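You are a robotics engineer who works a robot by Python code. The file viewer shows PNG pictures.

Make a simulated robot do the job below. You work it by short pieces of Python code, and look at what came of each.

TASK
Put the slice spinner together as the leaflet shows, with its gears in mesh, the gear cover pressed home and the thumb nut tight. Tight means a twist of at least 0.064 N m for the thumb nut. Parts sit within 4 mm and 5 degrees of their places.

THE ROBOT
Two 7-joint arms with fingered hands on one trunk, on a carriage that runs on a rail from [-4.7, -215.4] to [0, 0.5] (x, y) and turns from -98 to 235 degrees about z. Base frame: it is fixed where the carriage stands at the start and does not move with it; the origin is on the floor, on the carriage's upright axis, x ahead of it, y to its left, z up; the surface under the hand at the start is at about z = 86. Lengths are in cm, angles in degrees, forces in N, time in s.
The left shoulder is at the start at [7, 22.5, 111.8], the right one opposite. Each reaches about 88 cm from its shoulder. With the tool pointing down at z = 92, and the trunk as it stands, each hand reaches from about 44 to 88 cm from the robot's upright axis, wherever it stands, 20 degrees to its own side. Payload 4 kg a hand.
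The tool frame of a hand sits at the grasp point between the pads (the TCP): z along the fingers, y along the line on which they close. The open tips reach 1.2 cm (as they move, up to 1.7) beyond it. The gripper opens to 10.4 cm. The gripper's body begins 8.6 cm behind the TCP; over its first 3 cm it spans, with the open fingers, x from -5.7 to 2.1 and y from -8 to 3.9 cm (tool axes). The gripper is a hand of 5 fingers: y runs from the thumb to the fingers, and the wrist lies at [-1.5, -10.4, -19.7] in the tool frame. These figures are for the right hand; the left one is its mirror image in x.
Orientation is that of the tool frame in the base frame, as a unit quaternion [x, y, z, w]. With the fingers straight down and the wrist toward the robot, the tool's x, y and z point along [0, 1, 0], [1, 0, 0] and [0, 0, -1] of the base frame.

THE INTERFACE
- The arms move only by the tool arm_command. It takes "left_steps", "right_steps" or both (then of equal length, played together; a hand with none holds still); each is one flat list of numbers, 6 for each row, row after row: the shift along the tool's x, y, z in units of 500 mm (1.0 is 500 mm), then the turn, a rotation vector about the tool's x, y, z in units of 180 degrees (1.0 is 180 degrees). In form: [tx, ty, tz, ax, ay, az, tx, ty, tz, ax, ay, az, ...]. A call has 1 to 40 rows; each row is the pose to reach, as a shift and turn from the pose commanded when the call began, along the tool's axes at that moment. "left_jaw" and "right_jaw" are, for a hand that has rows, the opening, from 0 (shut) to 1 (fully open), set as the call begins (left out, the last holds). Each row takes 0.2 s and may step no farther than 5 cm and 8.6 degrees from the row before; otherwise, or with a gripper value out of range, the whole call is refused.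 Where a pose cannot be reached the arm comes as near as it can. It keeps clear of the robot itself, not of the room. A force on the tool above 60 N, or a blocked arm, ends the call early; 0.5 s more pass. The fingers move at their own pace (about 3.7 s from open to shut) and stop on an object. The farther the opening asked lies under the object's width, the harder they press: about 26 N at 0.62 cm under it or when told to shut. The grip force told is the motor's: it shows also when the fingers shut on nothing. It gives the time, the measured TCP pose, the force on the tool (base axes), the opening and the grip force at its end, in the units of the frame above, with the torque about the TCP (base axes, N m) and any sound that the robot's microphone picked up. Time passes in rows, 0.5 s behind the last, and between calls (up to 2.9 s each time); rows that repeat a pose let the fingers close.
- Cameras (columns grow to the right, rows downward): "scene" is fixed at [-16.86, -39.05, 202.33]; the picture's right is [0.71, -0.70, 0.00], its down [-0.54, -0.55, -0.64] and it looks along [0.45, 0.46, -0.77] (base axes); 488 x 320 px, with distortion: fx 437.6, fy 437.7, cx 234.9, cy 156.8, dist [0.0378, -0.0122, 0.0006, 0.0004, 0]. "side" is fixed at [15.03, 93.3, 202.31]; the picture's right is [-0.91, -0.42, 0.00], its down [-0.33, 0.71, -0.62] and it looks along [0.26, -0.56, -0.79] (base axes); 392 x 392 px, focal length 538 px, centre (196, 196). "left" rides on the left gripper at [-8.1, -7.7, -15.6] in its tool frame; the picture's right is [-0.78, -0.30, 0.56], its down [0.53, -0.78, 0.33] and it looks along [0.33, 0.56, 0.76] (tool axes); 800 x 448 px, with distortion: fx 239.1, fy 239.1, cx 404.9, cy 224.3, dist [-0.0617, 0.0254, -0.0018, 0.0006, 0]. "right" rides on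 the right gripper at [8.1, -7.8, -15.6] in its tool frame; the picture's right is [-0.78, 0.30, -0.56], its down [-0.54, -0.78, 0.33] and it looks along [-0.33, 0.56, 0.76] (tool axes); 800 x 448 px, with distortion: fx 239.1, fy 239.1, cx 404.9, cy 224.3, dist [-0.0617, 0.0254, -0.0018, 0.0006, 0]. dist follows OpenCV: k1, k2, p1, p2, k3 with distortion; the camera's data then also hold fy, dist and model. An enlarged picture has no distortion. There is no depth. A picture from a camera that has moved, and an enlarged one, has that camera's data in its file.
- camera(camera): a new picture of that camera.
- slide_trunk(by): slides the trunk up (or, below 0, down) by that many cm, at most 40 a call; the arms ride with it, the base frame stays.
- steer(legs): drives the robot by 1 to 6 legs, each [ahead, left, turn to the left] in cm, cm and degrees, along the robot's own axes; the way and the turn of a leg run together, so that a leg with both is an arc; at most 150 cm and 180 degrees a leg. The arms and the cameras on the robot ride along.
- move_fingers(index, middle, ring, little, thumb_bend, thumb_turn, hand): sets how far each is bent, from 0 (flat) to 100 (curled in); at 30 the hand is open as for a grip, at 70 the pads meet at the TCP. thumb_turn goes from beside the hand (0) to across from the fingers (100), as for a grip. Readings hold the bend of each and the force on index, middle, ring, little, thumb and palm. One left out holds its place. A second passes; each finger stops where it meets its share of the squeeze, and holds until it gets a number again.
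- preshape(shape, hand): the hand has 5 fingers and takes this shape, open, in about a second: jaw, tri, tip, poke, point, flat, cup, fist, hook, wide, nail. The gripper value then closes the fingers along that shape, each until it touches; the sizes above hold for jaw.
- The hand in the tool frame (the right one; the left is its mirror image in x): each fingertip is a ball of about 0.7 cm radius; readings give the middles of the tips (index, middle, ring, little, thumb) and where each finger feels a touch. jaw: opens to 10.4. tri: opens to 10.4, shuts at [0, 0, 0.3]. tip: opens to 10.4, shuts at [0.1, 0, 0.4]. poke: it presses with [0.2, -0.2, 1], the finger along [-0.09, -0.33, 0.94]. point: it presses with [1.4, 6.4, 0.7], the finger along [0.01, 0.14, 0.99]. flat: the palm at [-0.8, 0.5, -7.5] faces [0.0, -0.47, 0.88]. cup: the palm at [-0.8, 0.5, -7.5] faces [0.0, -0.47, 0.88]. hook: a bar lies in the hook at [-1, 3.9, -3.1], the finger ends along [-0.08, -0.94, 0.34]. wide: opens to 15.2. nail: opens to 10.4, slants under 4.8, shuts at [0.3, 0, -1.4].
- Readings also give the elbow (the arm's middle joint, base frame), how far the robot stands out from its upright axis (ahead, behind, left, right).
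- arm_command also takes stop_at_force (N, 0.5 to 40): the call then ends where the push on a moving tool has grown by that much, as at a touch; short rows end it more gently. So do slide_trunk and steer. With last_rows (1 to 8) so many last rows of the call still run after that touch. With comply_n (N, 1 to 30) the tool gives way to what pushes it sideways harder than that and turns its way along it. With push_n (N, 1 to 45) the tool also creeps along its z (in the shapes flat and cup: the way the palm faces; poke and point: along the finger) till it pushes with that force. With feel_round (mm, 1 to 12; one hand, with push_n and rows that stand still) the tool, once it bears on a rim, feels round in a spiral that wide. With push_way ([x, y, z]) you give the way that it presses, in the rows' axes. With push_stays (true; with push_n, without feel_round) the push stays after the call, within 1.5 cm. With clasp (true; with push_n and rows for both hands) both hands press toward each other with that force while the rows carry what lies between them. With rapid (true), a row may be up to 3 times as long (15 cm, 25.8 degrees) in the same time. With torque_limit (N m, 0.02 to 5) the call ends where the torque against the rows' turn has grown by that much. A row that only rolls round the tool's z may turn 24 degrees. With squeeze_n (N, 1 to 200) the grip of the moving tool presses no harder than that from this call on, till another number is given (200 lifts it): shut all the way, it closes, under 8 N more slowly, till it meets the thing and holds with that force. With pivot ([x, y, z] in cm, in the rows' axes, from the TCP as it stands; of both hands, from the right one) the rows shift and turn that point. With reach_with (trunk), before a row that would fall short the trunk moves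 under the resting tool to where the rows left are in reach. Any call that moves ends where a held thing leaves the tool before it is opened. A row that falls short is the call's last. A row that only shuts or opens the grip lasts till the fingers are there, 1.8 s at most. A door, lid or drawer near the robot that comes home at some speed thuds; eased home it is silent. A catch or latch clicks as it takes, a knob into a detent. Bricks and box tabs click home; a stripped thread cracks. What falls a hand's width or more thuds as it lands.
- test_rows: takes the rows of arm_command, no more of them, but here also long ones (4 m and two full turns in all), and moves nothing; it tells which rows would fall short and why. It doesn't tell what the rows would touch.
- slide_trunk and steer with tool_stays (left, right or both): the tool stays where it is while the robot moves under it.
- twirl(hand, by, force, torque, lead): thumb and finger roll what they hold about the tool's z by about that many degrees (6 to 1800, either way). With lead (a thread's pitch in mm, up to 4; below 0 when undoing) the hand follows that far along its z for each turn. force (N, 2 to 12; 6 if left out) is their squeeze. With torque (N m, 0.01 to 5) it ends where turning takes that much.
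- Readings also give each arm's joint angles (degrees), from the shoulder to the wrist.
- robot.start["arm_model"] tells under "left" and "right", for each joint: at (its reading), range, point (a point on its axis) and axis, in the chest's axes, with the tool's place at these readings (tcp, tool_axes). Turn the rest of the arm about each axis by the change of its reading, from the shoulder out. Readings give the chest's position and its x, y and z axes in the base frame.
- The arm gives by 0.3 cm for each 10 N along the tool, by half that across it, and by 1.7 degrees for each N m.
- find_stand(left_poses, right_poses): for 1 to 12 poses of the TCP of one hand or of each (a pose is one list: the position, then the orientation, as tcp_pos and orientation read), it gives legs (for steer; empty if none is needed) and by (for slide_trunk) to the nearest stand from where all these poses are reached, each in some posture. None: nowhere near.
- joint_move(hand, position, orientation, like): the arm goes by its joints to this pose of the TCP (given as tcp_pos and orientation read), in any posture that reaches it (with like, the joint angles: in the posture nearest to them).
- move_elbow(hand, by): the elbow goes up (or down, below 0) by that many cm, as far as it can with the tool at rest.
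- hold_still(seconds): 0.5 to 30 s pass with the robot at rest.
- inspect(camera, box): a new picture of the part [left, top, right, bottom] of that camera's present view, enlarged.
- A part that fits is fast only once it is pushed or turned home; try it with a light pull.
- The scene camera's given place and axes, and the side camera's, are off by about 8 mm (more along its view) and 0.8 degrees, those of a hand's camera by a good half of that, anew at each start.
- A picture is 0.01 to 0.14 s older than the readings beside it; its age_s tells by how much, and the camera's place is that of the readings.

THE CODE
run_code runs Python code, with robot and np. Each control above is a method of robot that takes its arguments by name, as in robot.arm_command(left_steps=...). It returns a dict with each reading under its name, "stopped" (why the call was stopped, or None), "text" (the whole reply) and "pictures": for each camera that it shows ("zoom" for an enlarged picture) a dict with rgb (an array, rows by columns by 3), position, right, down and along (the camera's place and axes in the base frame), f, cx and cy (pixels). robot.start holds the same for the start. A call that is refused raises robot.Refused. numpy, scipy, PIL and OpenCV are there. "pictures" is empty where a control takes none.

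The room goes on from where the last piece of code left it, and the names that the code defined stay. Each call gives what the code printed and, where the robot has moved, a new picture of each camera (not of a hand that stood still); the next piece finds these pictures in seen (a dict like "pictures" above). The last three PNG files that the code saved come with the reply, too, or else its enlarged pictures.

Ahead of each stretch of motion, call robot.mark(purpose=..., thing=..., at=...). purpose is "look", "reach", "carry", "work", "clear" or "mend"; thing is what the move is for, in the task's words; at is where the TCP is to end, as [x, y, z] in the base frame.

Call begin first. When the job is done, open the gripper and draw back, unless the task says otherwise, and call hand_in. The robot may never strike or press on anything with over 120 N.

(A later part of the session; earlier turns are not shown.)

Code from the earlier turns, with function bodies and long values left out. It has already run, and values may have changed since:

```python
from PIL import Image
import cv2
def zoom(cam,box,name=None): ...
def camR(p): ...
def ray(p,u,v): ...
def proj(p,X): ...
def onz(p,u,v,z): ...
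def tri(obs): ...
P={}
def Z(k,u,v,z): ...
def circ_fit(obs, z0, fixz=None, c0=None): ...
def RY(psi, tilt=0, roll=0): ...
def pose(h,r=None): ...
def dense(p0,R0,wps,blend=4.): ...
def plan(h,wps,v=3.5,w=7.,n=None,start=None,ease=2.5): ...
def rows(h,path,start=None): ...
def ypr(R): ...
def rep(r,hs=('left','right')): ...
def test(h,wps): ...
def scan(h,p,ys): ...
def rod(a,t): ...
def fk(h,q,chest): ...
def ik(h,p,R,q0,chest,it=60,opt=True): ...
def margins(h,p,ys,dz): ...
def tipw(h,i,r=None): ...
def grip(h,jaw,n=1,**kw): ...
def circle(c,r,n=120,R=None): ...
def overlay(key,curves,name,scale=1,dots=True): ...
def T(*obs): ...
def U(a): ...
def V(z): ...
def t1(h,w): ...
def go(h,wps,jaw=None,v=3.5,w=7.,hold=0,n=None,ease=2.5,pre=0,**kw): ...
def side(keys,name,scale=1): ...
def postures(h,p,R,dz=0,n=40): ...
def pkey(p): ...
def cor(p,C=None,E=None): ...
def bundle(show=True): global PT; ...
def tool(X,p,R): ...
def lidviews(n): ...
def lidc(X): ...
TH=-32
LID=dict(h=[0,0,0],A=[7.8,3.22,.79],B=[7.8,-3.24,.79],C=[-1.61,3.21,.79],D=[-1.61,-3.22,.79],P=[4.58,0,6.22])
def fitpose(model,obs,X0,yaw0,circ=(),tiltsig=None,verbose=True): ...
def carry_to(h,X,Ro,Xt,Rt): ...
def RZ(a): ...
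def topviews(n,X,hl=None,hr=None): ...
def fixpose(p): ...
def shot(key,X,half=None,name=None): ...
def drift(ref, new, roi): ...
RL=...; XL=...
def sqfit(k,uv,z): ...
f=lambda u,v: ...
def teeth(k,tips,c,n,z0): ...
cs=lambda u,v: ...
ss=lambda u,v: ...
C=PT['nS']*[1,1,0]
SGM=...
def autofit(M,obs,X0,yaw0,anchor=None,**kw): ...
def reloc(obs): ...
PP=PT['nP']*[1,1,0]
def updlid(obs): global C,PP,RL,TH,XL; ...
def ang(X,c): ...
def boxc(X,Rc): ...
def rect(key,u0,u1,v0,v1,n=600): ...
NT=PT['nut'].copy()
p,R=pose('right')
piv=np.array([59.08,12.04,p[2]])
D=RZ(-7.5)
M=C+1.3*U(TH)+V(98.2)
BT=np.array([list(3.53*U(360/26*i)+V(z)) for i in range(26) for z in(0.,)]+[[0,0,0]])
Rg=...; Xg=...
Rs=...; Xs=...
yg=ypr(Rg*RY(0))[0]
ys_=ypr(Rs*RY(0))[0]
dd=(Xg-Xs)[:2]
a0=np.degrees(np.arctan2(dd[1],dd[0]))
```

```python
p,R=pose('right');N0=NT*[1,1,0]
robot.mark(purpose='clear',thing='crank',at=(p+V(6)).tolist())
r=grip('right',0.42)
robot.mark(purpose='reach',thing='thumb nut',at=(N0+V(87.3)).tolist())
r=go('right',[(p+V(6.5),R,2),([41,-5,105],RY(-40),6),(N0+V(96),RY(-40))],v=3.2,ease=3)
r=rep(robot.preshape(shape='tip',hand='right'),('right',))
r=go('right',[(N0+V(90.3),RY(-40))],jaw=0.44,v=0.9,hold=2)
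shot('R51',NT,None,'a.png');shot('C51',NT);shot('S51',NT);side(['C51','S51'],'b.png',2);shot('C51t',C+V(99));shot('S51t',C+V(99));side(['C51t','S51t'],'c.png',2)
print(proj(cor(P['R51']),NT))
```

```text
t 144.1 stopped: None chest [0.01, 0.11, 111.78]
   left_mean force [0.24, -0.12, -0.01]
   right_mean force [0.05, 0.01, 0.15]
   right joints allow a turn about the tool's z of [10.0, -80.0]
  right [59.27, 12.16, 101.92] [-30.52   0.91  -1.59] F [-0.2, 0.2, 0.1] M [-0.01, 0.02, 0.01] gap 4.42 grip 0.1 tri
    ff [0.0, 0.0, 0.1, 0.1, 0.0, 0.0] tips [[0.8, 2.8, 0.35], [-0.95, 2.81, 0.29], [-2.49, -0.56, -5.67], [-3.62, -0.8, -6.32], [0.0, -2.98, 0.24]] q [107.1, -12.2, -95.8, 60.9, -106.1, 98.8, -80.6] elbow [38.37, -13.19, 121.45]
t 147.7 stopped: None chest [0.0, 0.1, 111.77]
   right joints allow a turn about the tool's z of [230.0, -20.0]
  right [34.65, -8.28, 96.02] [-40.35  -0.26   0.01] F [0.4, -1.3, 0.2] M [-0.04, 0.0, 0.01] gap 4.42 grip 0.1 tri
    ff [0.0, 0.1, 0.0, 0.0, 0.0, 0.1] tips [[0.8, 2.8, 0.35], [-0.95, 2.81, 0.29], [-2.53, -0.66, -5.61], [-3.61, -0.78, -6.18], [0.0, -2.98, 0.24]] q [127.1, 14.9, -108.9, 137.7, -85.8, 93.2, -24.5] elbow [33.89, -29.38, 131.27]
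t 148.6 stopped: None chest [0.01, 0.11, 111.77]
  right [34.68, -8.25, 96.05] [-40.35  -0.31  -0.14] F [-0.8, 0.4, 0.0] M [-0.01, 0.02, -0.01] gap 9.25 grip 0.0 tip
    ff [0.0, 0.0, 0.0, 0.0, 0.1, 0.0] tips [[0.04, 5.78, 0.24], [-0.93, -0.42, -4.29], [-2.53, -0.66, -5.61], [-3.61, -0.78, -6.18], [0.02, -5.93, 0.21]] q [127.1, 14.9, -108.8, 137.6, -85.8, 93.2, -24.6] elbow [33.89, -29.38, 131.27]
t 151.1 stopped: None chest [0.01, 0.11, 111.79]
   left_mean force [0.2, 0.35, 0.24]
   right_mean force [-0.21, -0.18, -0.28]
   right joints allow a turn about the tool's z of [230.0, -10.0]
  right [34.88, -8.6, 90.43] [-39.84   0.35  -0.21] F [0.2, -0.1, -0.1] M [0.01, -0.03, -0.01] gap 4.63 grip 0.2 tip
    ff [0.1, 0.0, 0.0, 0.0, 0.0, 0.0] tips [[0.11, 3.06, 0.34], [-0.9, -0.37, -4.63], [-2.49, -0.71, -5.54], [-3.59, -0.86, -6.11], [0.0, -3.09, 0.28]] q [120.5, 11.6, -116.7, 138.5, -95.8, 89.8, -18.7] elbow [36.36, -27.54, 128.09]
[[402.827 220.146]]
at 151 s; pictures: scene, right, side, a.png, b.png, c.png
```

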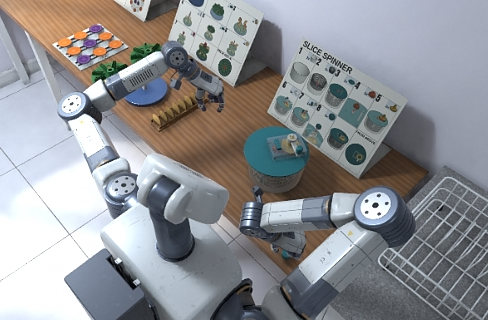

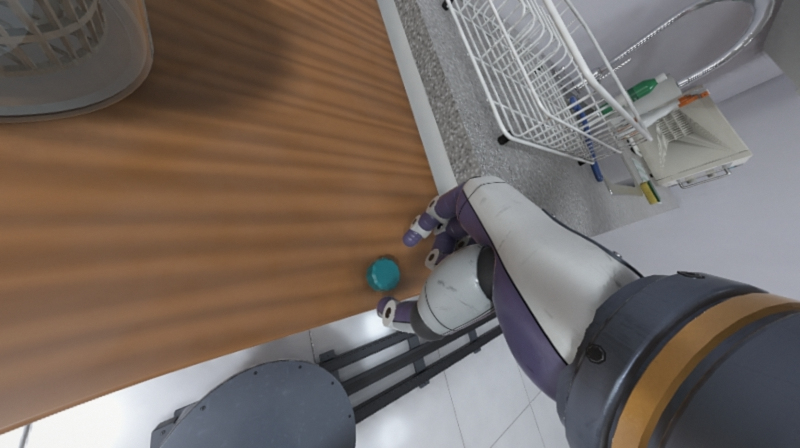

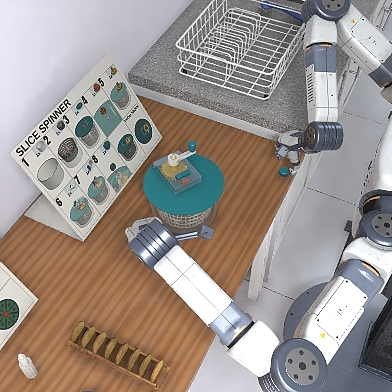

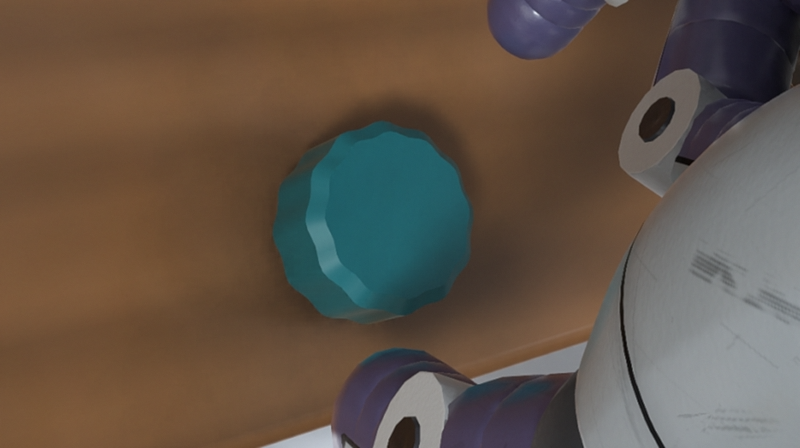

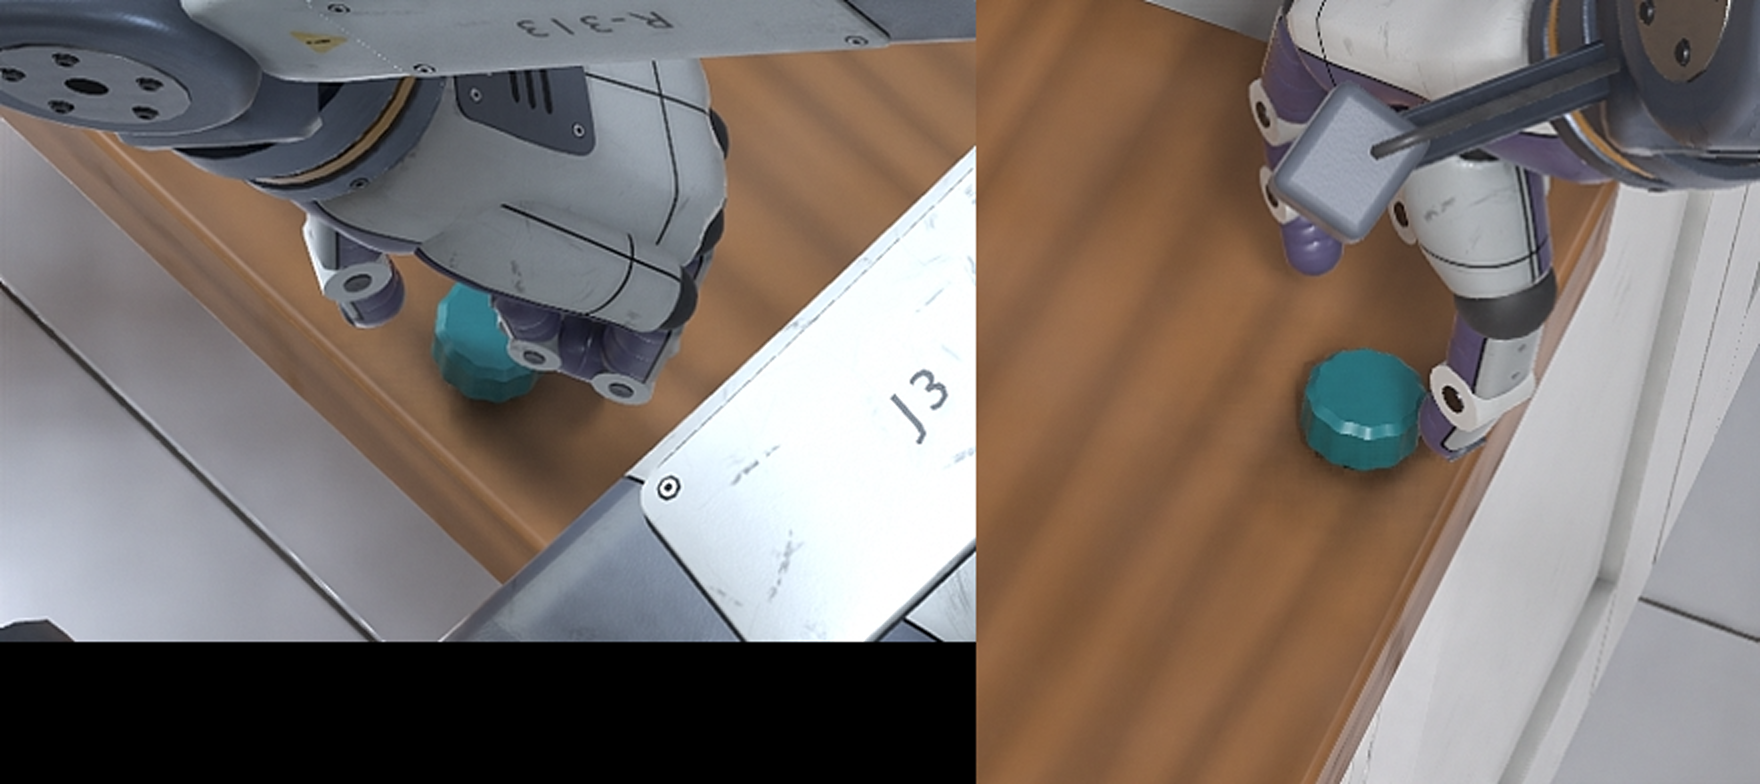

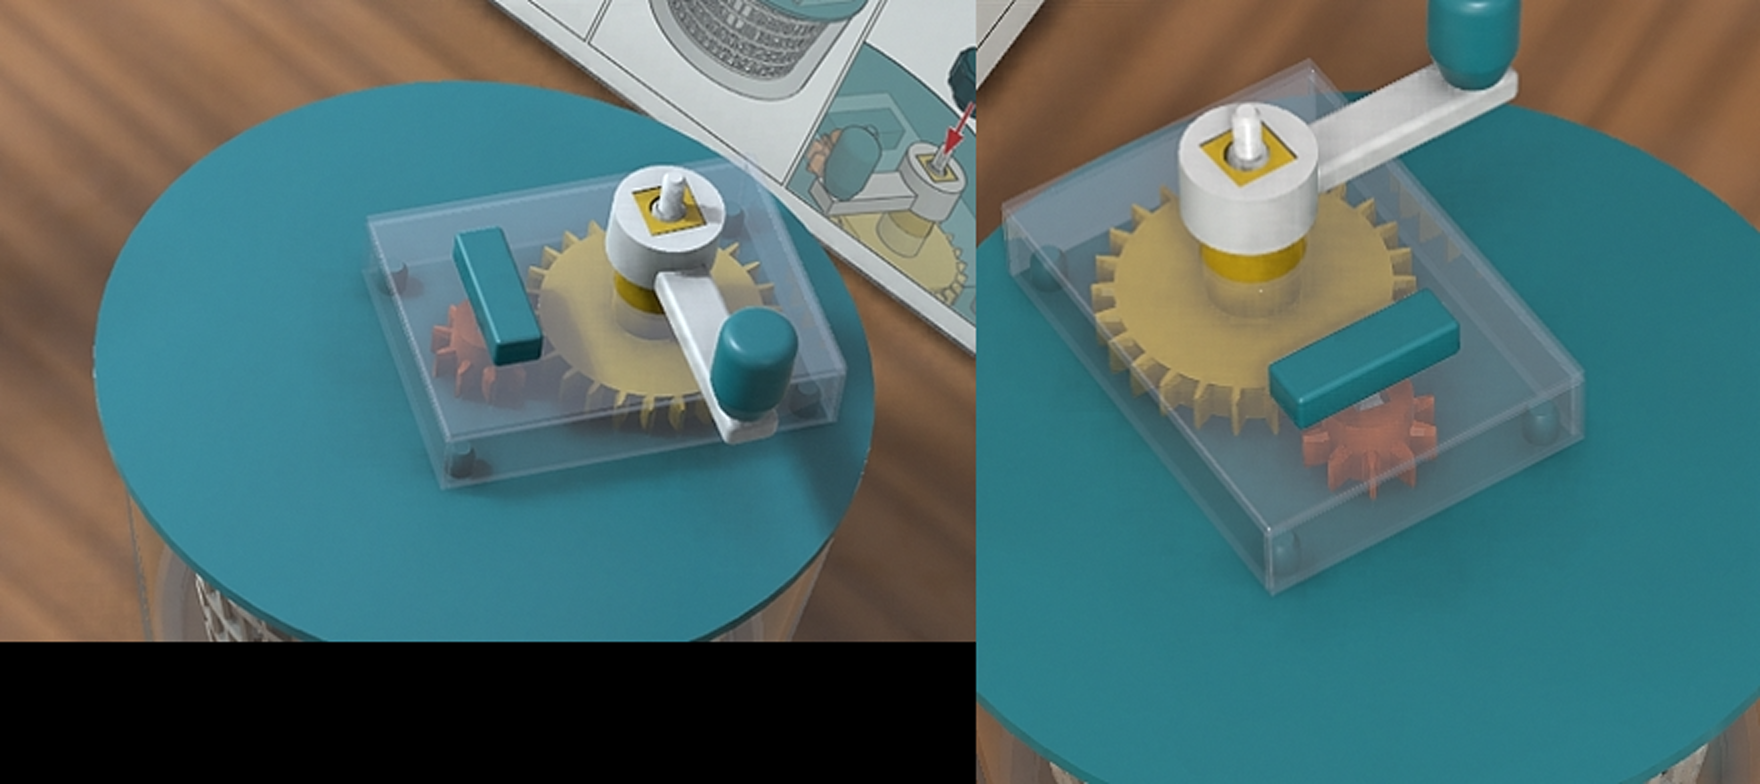

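```python
Xn,e=T(('R51',397,220),('S51',)+ss(1366,388),('C_bask',99,272));print(Xn,e)
print('top r',[ang(Z('R51',u,v,Xn[2]),Xn) for u,v in[(325,218),(340,263),(374,298),(414,308),(447,292),(468,258),(472,215),(457,171),(426,140),(388,131),(353,144),(330,176)]])
for z in(Xn[2]-.15,Xn[2]-.25): print(z,[ang(Z('R51',u,v,z),Xn) for u,v in[(305,221),(322,271),(360,309),(313,171)]])
for z in(86.1,86.3,86.5): print(z,[ang(Z('R51',u,v,z),Xn) for u,v in[(273,233),(288,283),(324,316),(281,185)]])
q=Xn*[1,1,0]+0.08*U(-40)
r=go('right',[(q+V(89.2),RY(-40),.3),(q+V(87.4),RY(-40))],v=0.45,ease=1,stop_at_force=3)
shot('R52',NT,None,'a.png');shot('C52',NT);shot('S52',NT);side(['C52','S52'],'b.png',2)
```

```text
[34.919 -8.465 87.916] [0.074 0.065 0.016]
top r [(77.1, 1.25), (108.0, 1.22), (141.5, 1.24), (172.0, 1.27), (-160.1, 1.26), (-130.6, 1.23), (-99.9, 1.22), (-67.3, 1.25), (-35.9, 1.28), (-6.5, 1.3), (21.8, 1.31), (49.5, 1.29)]
87.76606726988575 [(77.8, 1.49), (106.7, 1.44), (138.3, 1.42), (49.6, 1.5)]
87.66606726988576 [(77.2, 1.44), (107.2, 1.39), (140.0, 1.39), (48.0, 1.47)]
86.1 [(73.2, 1.21), (111.0, 1.18), (147.9, 1.23), (39.2, 1.32)]
86.3 [(74.9, 1.3), (109.6, 1.28), (143.9, 1.28), (42.9, 1.38)]
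86.5 [(76.4, 1.39), (108.3, 1.37), (140.2, 1.34), (46.4, 1.44)]
t 153.1 stopped: None chest [0.0, -0.15, 111.77]
   right joints allow a turn about the tool's z of [230.0, -20.0]
  right [34.93, -8.6, 87.39] [-39.84  -0.21  -0.1 ] F [0.4, 0.3, 0.2] M [-0.01, 0.02, 0.0] gap 4.63 grip 0.1 tip
    ff [0.0, 0.0, 0.0, 0.0, 0.0, 0.0] tips [[0.11, 3.06, 0.34], [-0.9, -0.37, -4.63], [-2.49, -0.71, -5.54], [-3.59, -0.86, -6.11], [0.0, -3.09, 0.28]] q [114.0, 10.2, -118.4, 137.6, -101.3, 92.6, -15.6] elbow [37.93, -26.74, 124.66]
at 153 s; pictures: scene, right, side, a.png, b.png
```

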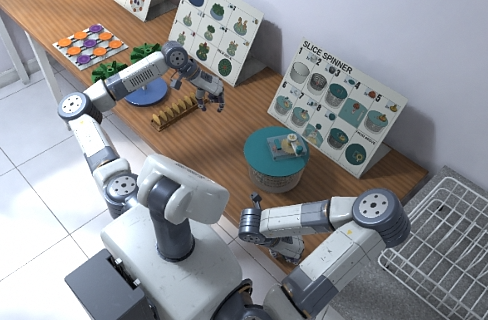

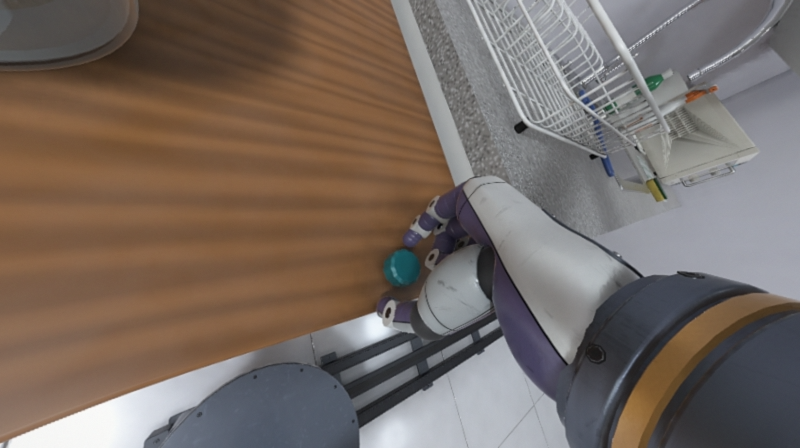

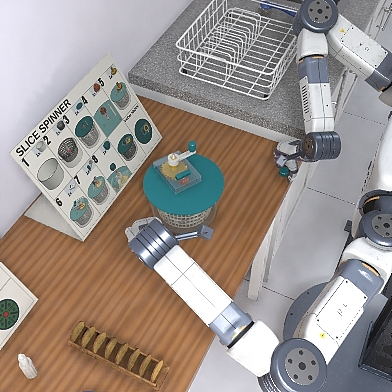

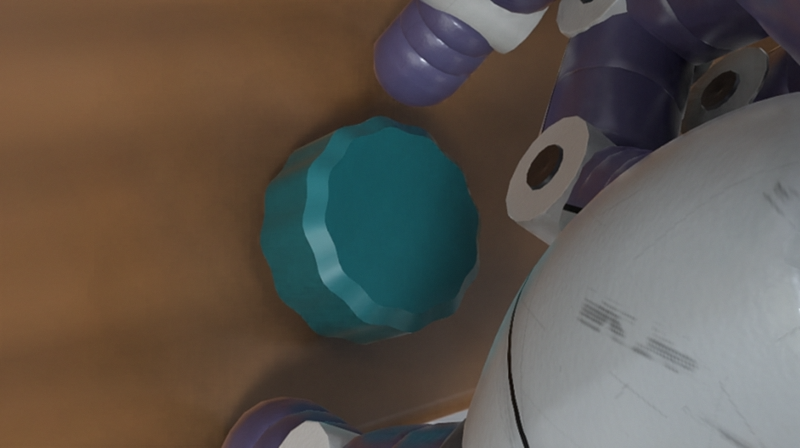

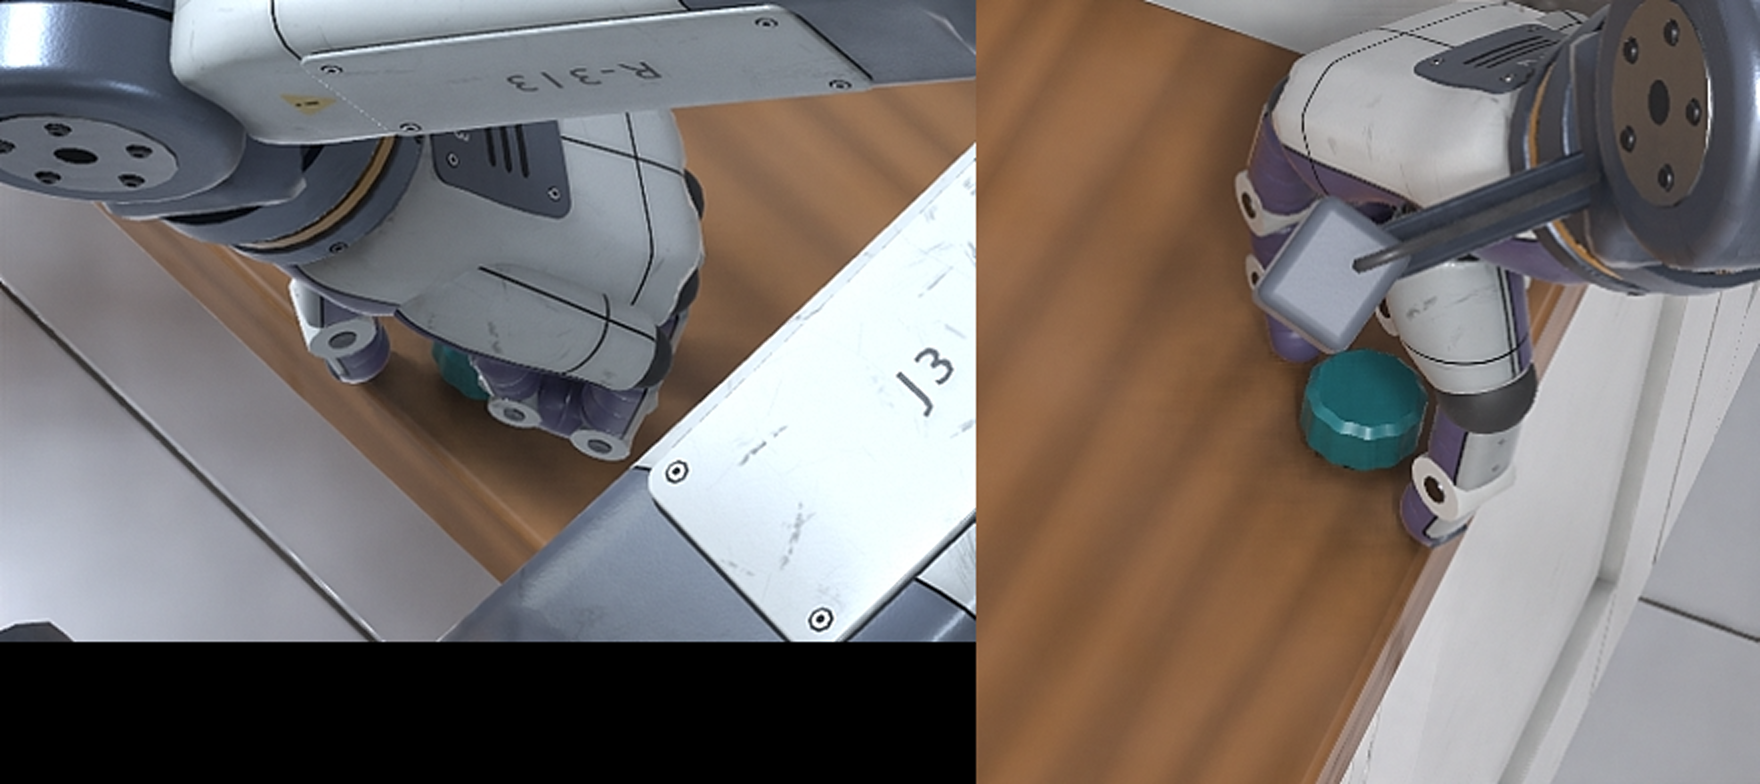

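```python
p,R=pose('right');o=tool(Z('R52',402,222,87.88),p,R);print(o)
r=go('right',[(p+R.apply([np.clip((o[0]-.03)*.7,-.2,.2),0,0]),R)],jaw=0,n=1,hold=7,squeeze_n=7)
shot('R53a',NT)
robot.mark(purpose='carry',thing='thumb nut',at=(PP+V(104.7)).tolist())
p,R=pose('right')
if r['right_finger_gap']>1.8 and r['right_finger forces'][0]>3:
    r=go('right',[(p+V(2.5),R)],v=0.7,ease=2)
shot('R53',NT+V(2.5));side(['R53a','R53'],'a.png');shot('S53',NT+V(2.5),None,'b.png')
```

```text
[ 0.05 -0.07 -0.49]
t 155.8 stopped: None chest [-0.02, -0.13, 111.78]
   left_mean force [0.03, -0.01, -0.12]
   right_mean force [0.01, -0.14, -0.02]
   right_touch [[-0.07, 1.29, 0.44], None, None, None, [-0.07, -1.44, 0.28]]
   right joints allow a turn about the tool's z of [230.0, -20.0]
  right [34.92, -8.56, 87.4] [-39.84  -0.21  -0.1 ] F [-0.4, -0.5, 0.4] M [0.0, -0.04, -0.03] gap 2.33 grip 3.9 tip
    ff [3.0, 0.0, 0.1, 0.1, 3.1, 0.0] tips [[-0.08, 1.72, 0.39], [-0.88, -0.35, -5.49], [-2.53, -0.58, -6.21], [-3.65, -0.65, -6.68], [0.01, -2.14, 0.25]] q [114.0, 10.2, -118.4, 137.7, -101.4, 92.6, -15.6] elbow [37.93, -26.74, 124.66]
at 156 s; pictures: scene, right, side, a.png, b.png
```

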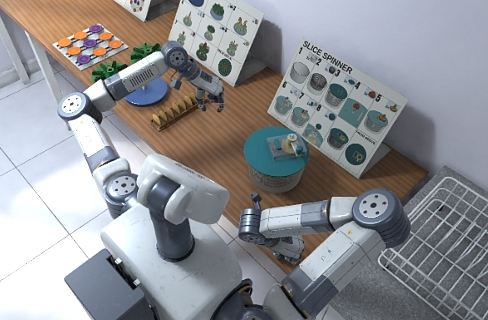

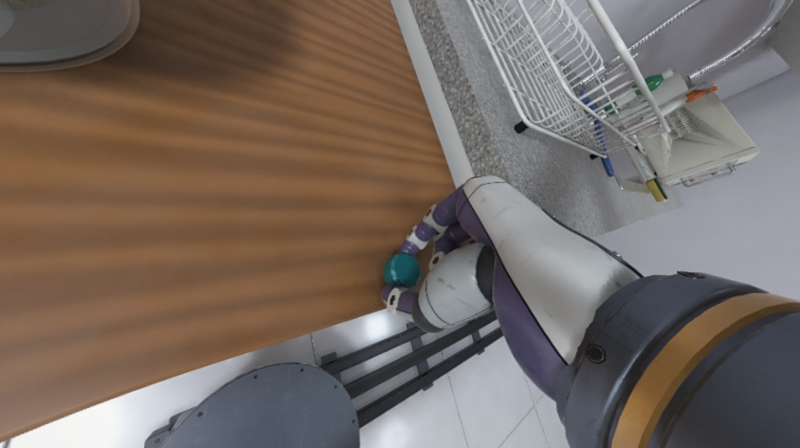

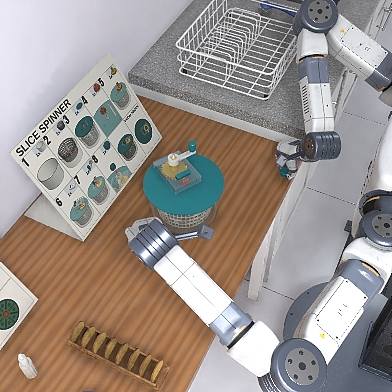

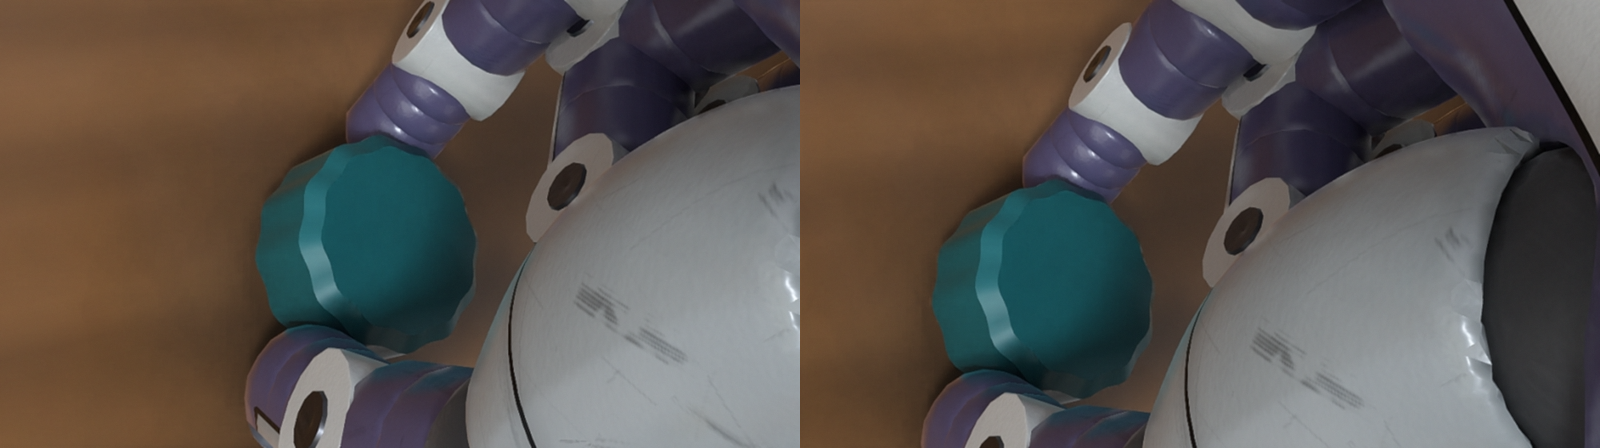

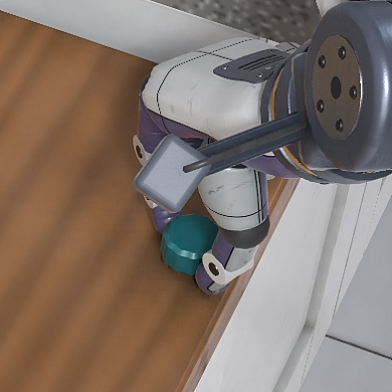

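```python
updlid([('P','C51t')+cs(675,177),('c3','C51t')+cs(367,216),('c2','C51t')+cs(444,439),('b2','C51t')+cs(442,489),('c1','C51t')+cs(847,372),('b1','C51t')+cs(839,420),('P','S51t')+ss(1245,113),('c4','S51t')+ss(1000,206),('c1','S51t')+ss(1309,58),('c2','S51t')+ss(1585,372),('b2','S51t')+ss(1583,436),('c3','S51t')+ss(1268,536),('b3','S51t')+ss(1272,596)])
for n in('c1','c2','c3','c4','b1','b2','b3','b4','g1','g2','g3','g4'): PT['n'+n]=XL+RL.apply(LID[n])
shot('L53',PP+V(103),None,'d.png');print(PT['nP'],proj(cor(P['L53']),PT['nP']))
p,R=pose('right');Xn=Z('R53a',398,241,87.88)-V(1.97);print(tool(Xn,p,R))
pt,Rt=carry_to('right',Xn,RZ(-39.84),PP+V(104.3),RZ(50));print(pt,ypr(Rt))
W=[(p+V(4),R,2),([39,-6,103],RY(-25),6),([50,3,108.5],RY(18),6),(pt+V(2.2),Rt,1.),(pt,Rt)];t=t1('right',W);print(t)
if t.startswith('every'):
    r=go('right',W,v=2.8,w=6.5,ease=3.5,hold=1,squeeze_n=8)
    topviews(54,PP+V(104))
```

```text
pos [55.26 14.43 97.31] tilt about x,y [-0.06  0.06] yaw -31.75 res [ 0.   0.2 -0.7  0.8  1.2 -0.2 -0.8  0.5  0.7 -1.6 -0.7  0.3  0.1 -0.5  0.1 -0.5 -0.3  0.5 -0.4  0.7  0.3  1.1  0.2 -2.  -0.2  0.1 -0.4  0.4  0. ]
[ 59.161  12.031 103.532] [[386.176 203.909]]
[-0.04 -0.31  1.49]
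[ 59.327  12.29  105.79 ] [50.   -0.21 -0.1 ]
every row is in reach
t 160.7 stopped: None chest [-0.02, -0.13, 111.82]
   right_touch [[-0.11, 1.26, 0.38], None, None, None, [-0.06, -1.45, 0.28]]
   right joints allow a turn about the tool's z of [90.0, 0.0]
  right [59.53, 12.2, 105.8] [49.5  -0.72  0.02] F [-0.3, -0.2, -0.3] M [0.0, -0.01, -0.01] gap 2.2 grip 3.9 tip
    ff [3.5, 0.0, 0.1, 0.1, 3.6, 0.1] tips [[-0.08, 1.72, 0.39], [-0.84, -0.38, -5.57], [-2.53, -0.58, -6.21], [-3.66, -0.58, -6.79], [0.01, -2.14, 0.25]] q [106.3, 8.2, -89.9, 74.4, -87.0, 60.7, -160.1] elbow [39.68, -25.31, 121.33]
at 161 s; pictures: scene, right, side, a.png, b.png, c.png
```

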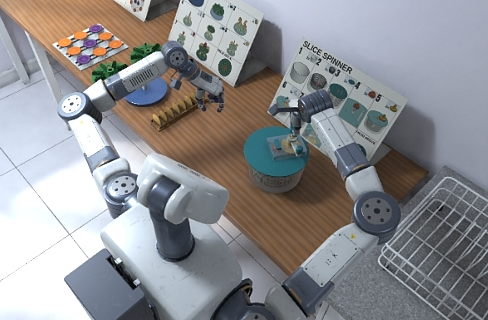

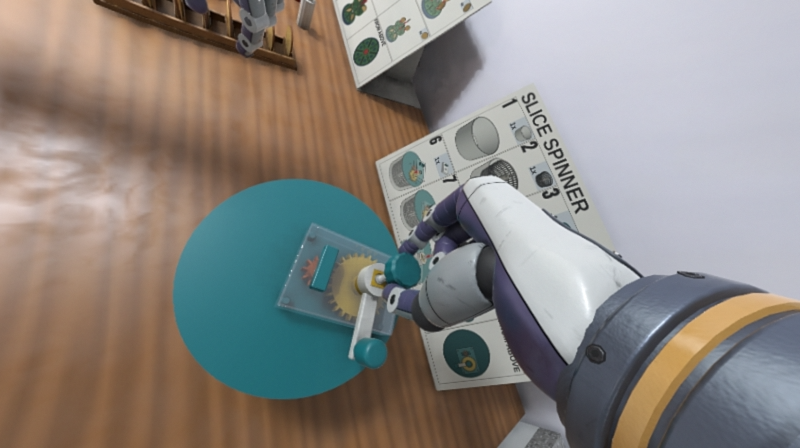

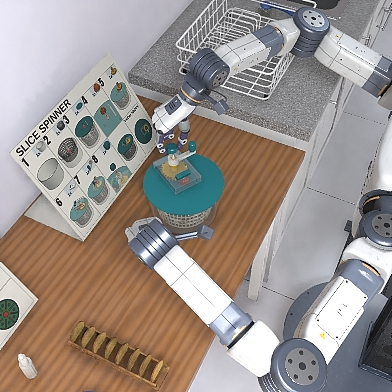

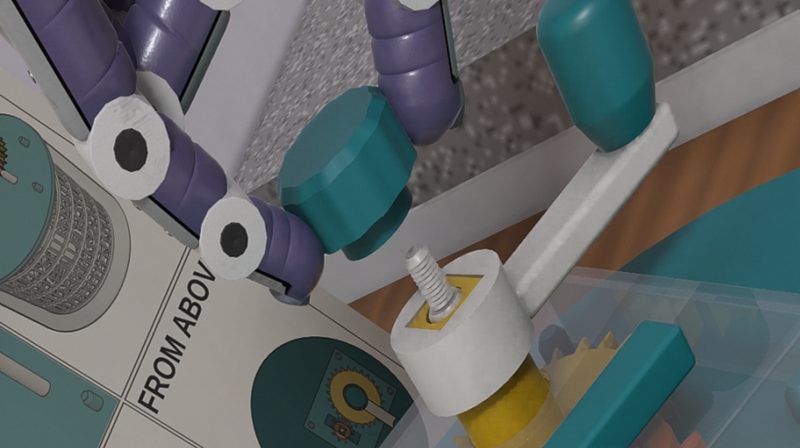

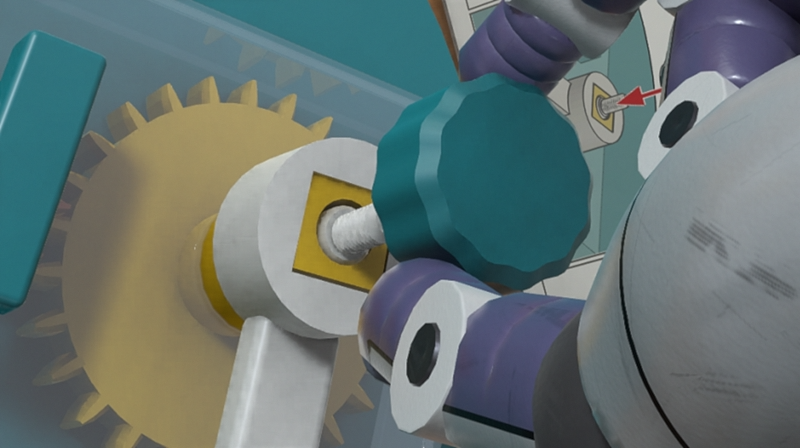

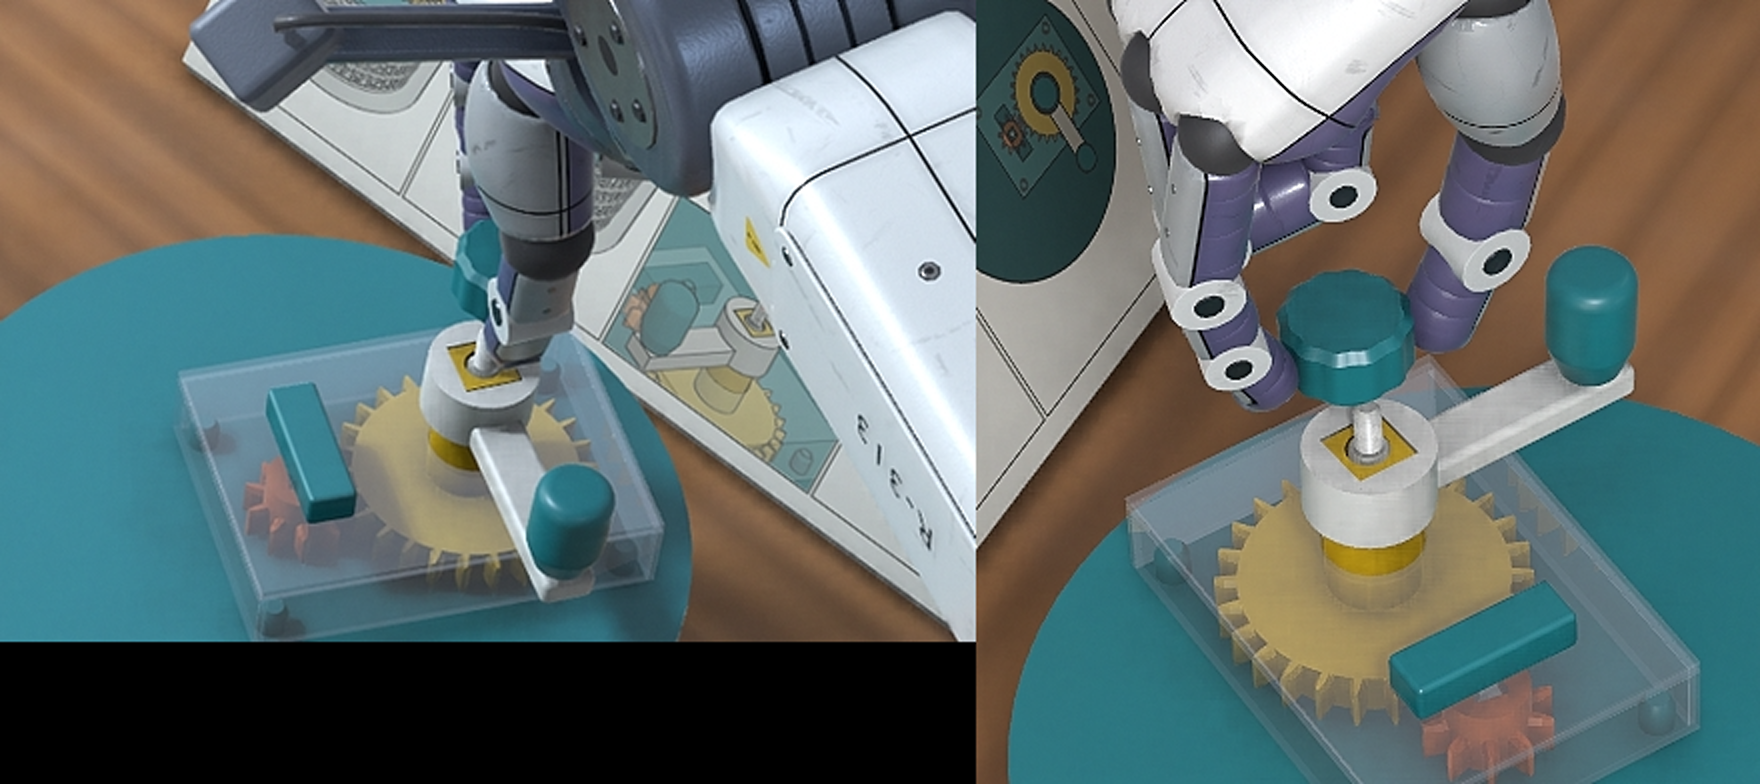

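```python
print(pose('right'), ypr(pose('right')[1]))
print({k:np.round(v,2) for k,v in PT.items()})
```

```text
(array([ 59.53,  12.2 , 105.8 ]), Rotation.from_matrix(array([[-0.76 ,  0.649,  0.008],
                            [ 0.649,  0.76 ,  0.01 ],
                            [ 0.   ,  0.013, -1.   ]]))) [49.5  -0.72  0.02]
{'lidhole': array([58.42, 39.51, 87.02]), 'posttop': array([62.69, 37.8 , 93.25]), 'pegA': array([66.88, 39.6 , 87.79]), 'pegB': array([64.46, 33.59, 87.81]), 'pegC': array([58.12, 43.07, 87.81]), 'pegD': array([55.72, 37.11, 87.8 ]), 'biggear': array([39.92, 34.65, 90.89]), 'smallgear': array([41.19, 42.88, 87.55]), 'shafttop': array([50.64, -8.48, 97.57]), 'bowlpin': array([55.29, 14.31, 90.83]), 'crankhub': array([36.29, 13.64, 87.58]), 'coverhole': array([38.53, 24.08, 88.06]), 'covc1': array([42.72, 27.69, 87.91]), 'covc2': array([41.86, 16.91, 87.89]), 'covc4': array([34.98, 28.33, 88.01]), 'nut': array([34.9 , -8.52, 87.84]), 'leafBL': array([74.23, 35.08, 86.38]), 'leafBR': array([72.91, -6.79, 86.37]), 'leafTR': array([ 87.89,  -7.43, 112.16]), 'leafTL': array([ 89.47,  34.39, 112.15]), 'col2': array([ 56.97, -10.36,  95.06]), 't1i': array([ 53.69,  -7.02, 100.49]), 't1m': array([ 54.04,  -8.68, 100.56]), 'top2': array([ 56.99, -10.42,  97.8 ]), 'b4foot': array([55.16, 14.16, 92.79]), 'b4col': array([ 55.38,  14.04, 100.89]), 'b4top': array([ 55.27,  14.1 , 103.88]), 'shaft': array([55.31, 14.37, 98.97]), 'colseat': array([55.29, 14.36, 96.07]), 't9dip': array([68.25, 33.72, 97.28]), 't9i': array([69.05, 34.47, 95.49]), 'nP': array([ 59.16,  12.03, 103.53]), 'nA': array([63.59, 13.07, 98.1 ]), 'nB': array([60.19,  7.58, 98.11]), 'nC': array([55.58, 18.01, 98.1 ]), 'nD': array([52.2 , 12.54, 98.11]), 'nH': array([55.26, 14.43, 97.31]),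 'nS': array([55.31, 14.41, 98.99]), 'nc1': array([60.45,  6.65, 99.42]), 'nc2': array([51.25, 12.34, 99.42]), 'nc3': array([55.34, 18.96, 99.41]), 'nc4': array([64.55, 13.27, 99.4 ]), 'nb1': array([60.45,  6.65, 97.32]), 'nb2': array([51.25, 12.34, 97.32]), 'nb3': array([55.34, 18.96, 97.31]), 'nb4': array([64.54, 13.26, 97.3 ]), 'ng1': array([ 54.85,  12.35, 100.44]), 'ng2': array([ 53.84,  12.98, 100.44]), 'ng3': array([ 55.94,  16.36, 100.43]), 'ng4': array([ 56.95,  15.74, 100.43])}
at 161 s; pictures: none, as the robot has not moved
```

```python
topviews(55,np.array([59.2,12.05,104.3]))
```

```text
at 161 s; pictures: a.png, b.png, c.png
```

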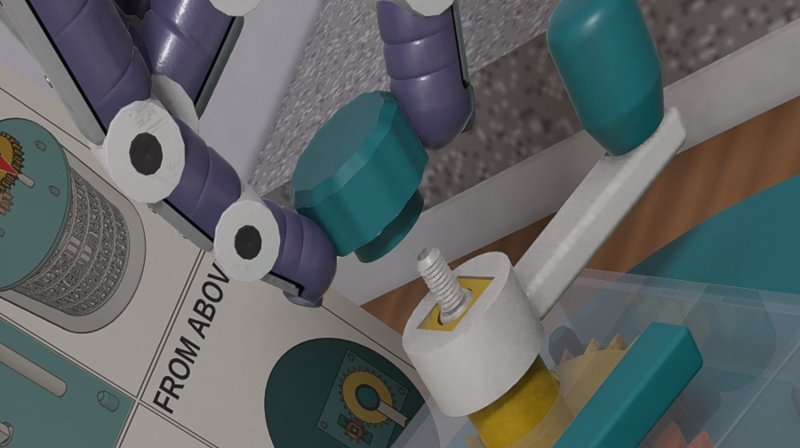

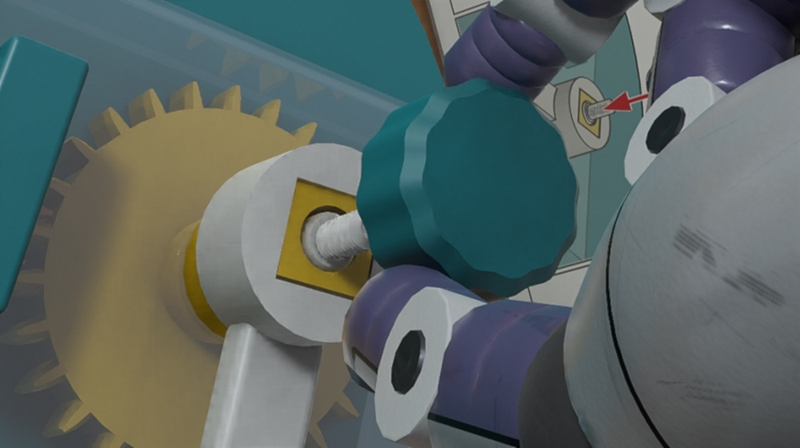

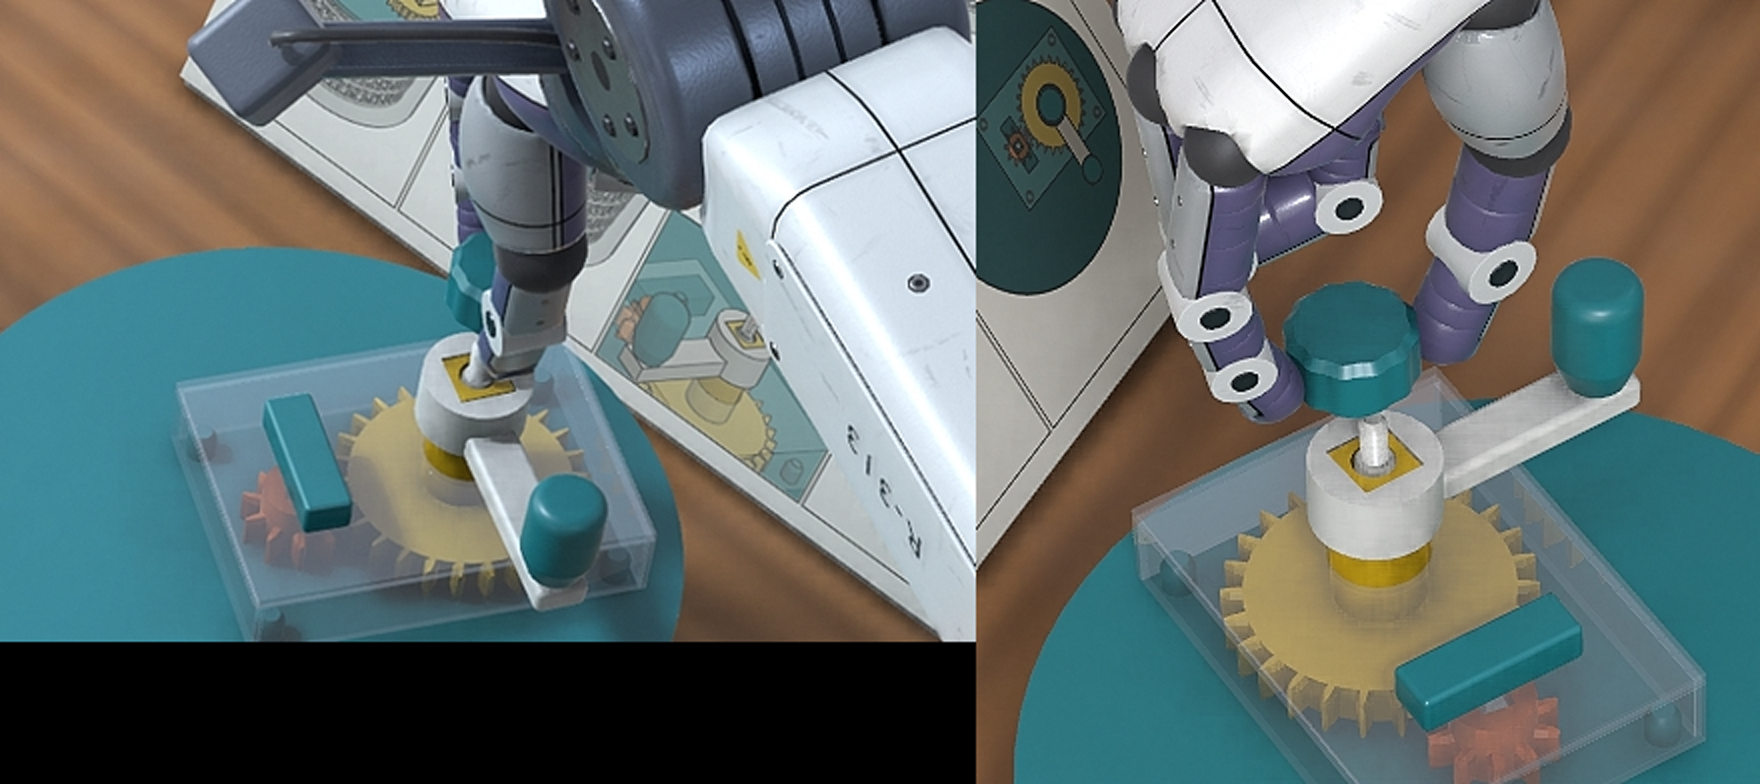

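```python
shot('L56',np.array([59.2,12.05,104.0]),None,'a.png')
print(P['L56']['f'],P['L55']['f'],P['R55']['f'],P['S55']['f'])
for k in ('L55','R55','S55','C55'):
    print(k,proj(cor(P[k]),[PT['nP'],PP+V(102.3),PP+V(104.3),PP+V(106.27)]).round(1).tolist(), cor(P[k])['position'].round(1))
```

```text
1344.2 1344.2 1418.0 3198.4
L55 [[423.3, 247.7], [453.9, 298.2], [403.2, 214.7], [347.9, 123.5]] [ 38.5  40.2 117.9]
R55 [[370.8, 232.0], [329.7, 246.7], [398.5, 222.2], [477.4, 194.0]] [ 48.4  11.4 121.2]
S55 [[197.6, 209.2], [198.6, 229.1], [197.0, 196.7], [195.4, 164.0]] [ 15.1  93.4 202.3]
C55 [[242.2, 171.8], [239.7, 187.9], [243.9, 161.6], [248.1, 135.2]] [-17.1 -39.3 202.5]
at 161 s; pictures: a.png
```

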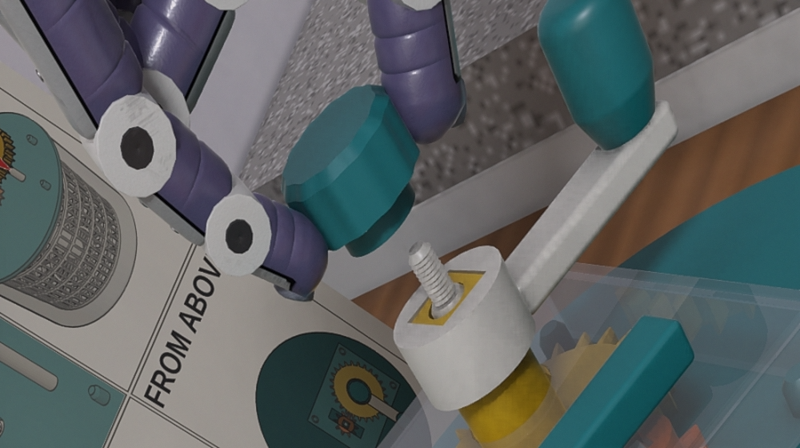

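```python
def crop(k,box,s,name,curves=()):
    p=cor(P[k]); x0,y0,x1,y1=box
    im=cv2.resize(np.ascontiguousarray(p['rgb'][y0:y1,x0:x1]),None,fx=s,fy=s,interpolation=cv2.INTER_CUBIC)
    im=np.clip(255*(im/255.)**0.7,0,255).astype(np.uint8)
    cols=[(255,0,0),(0,255,0),(255,0,255),(0,128,255),(255,255,0)]
    for i,c in enumerate(curves):
        uv=(proj(p,c)-[x0,y0]+.5)*s-.5
        for u,v in uv:
            if abs(u)<1e4 and abs(v)<1e4: cv2.circle(im,(int(u*8),int(v*8)),10,cols[i%5],-1,cv2.LINE_AA,3)
    Image.fromarray(im).save(name)
    return lambda u,v:((u+.5)/s-.5+x0,(v+.5)/s-.5+y0)
fl=crop('L55',(270,70,570,370),4,'a.png')
fr=crop('R55',(240,50,600,330),3,'b.png')
fs=crop('S55',(140,125,260,265),8,'c.png')
```

```text
at 161 s; pictures: a.png, b.png, c.png
```

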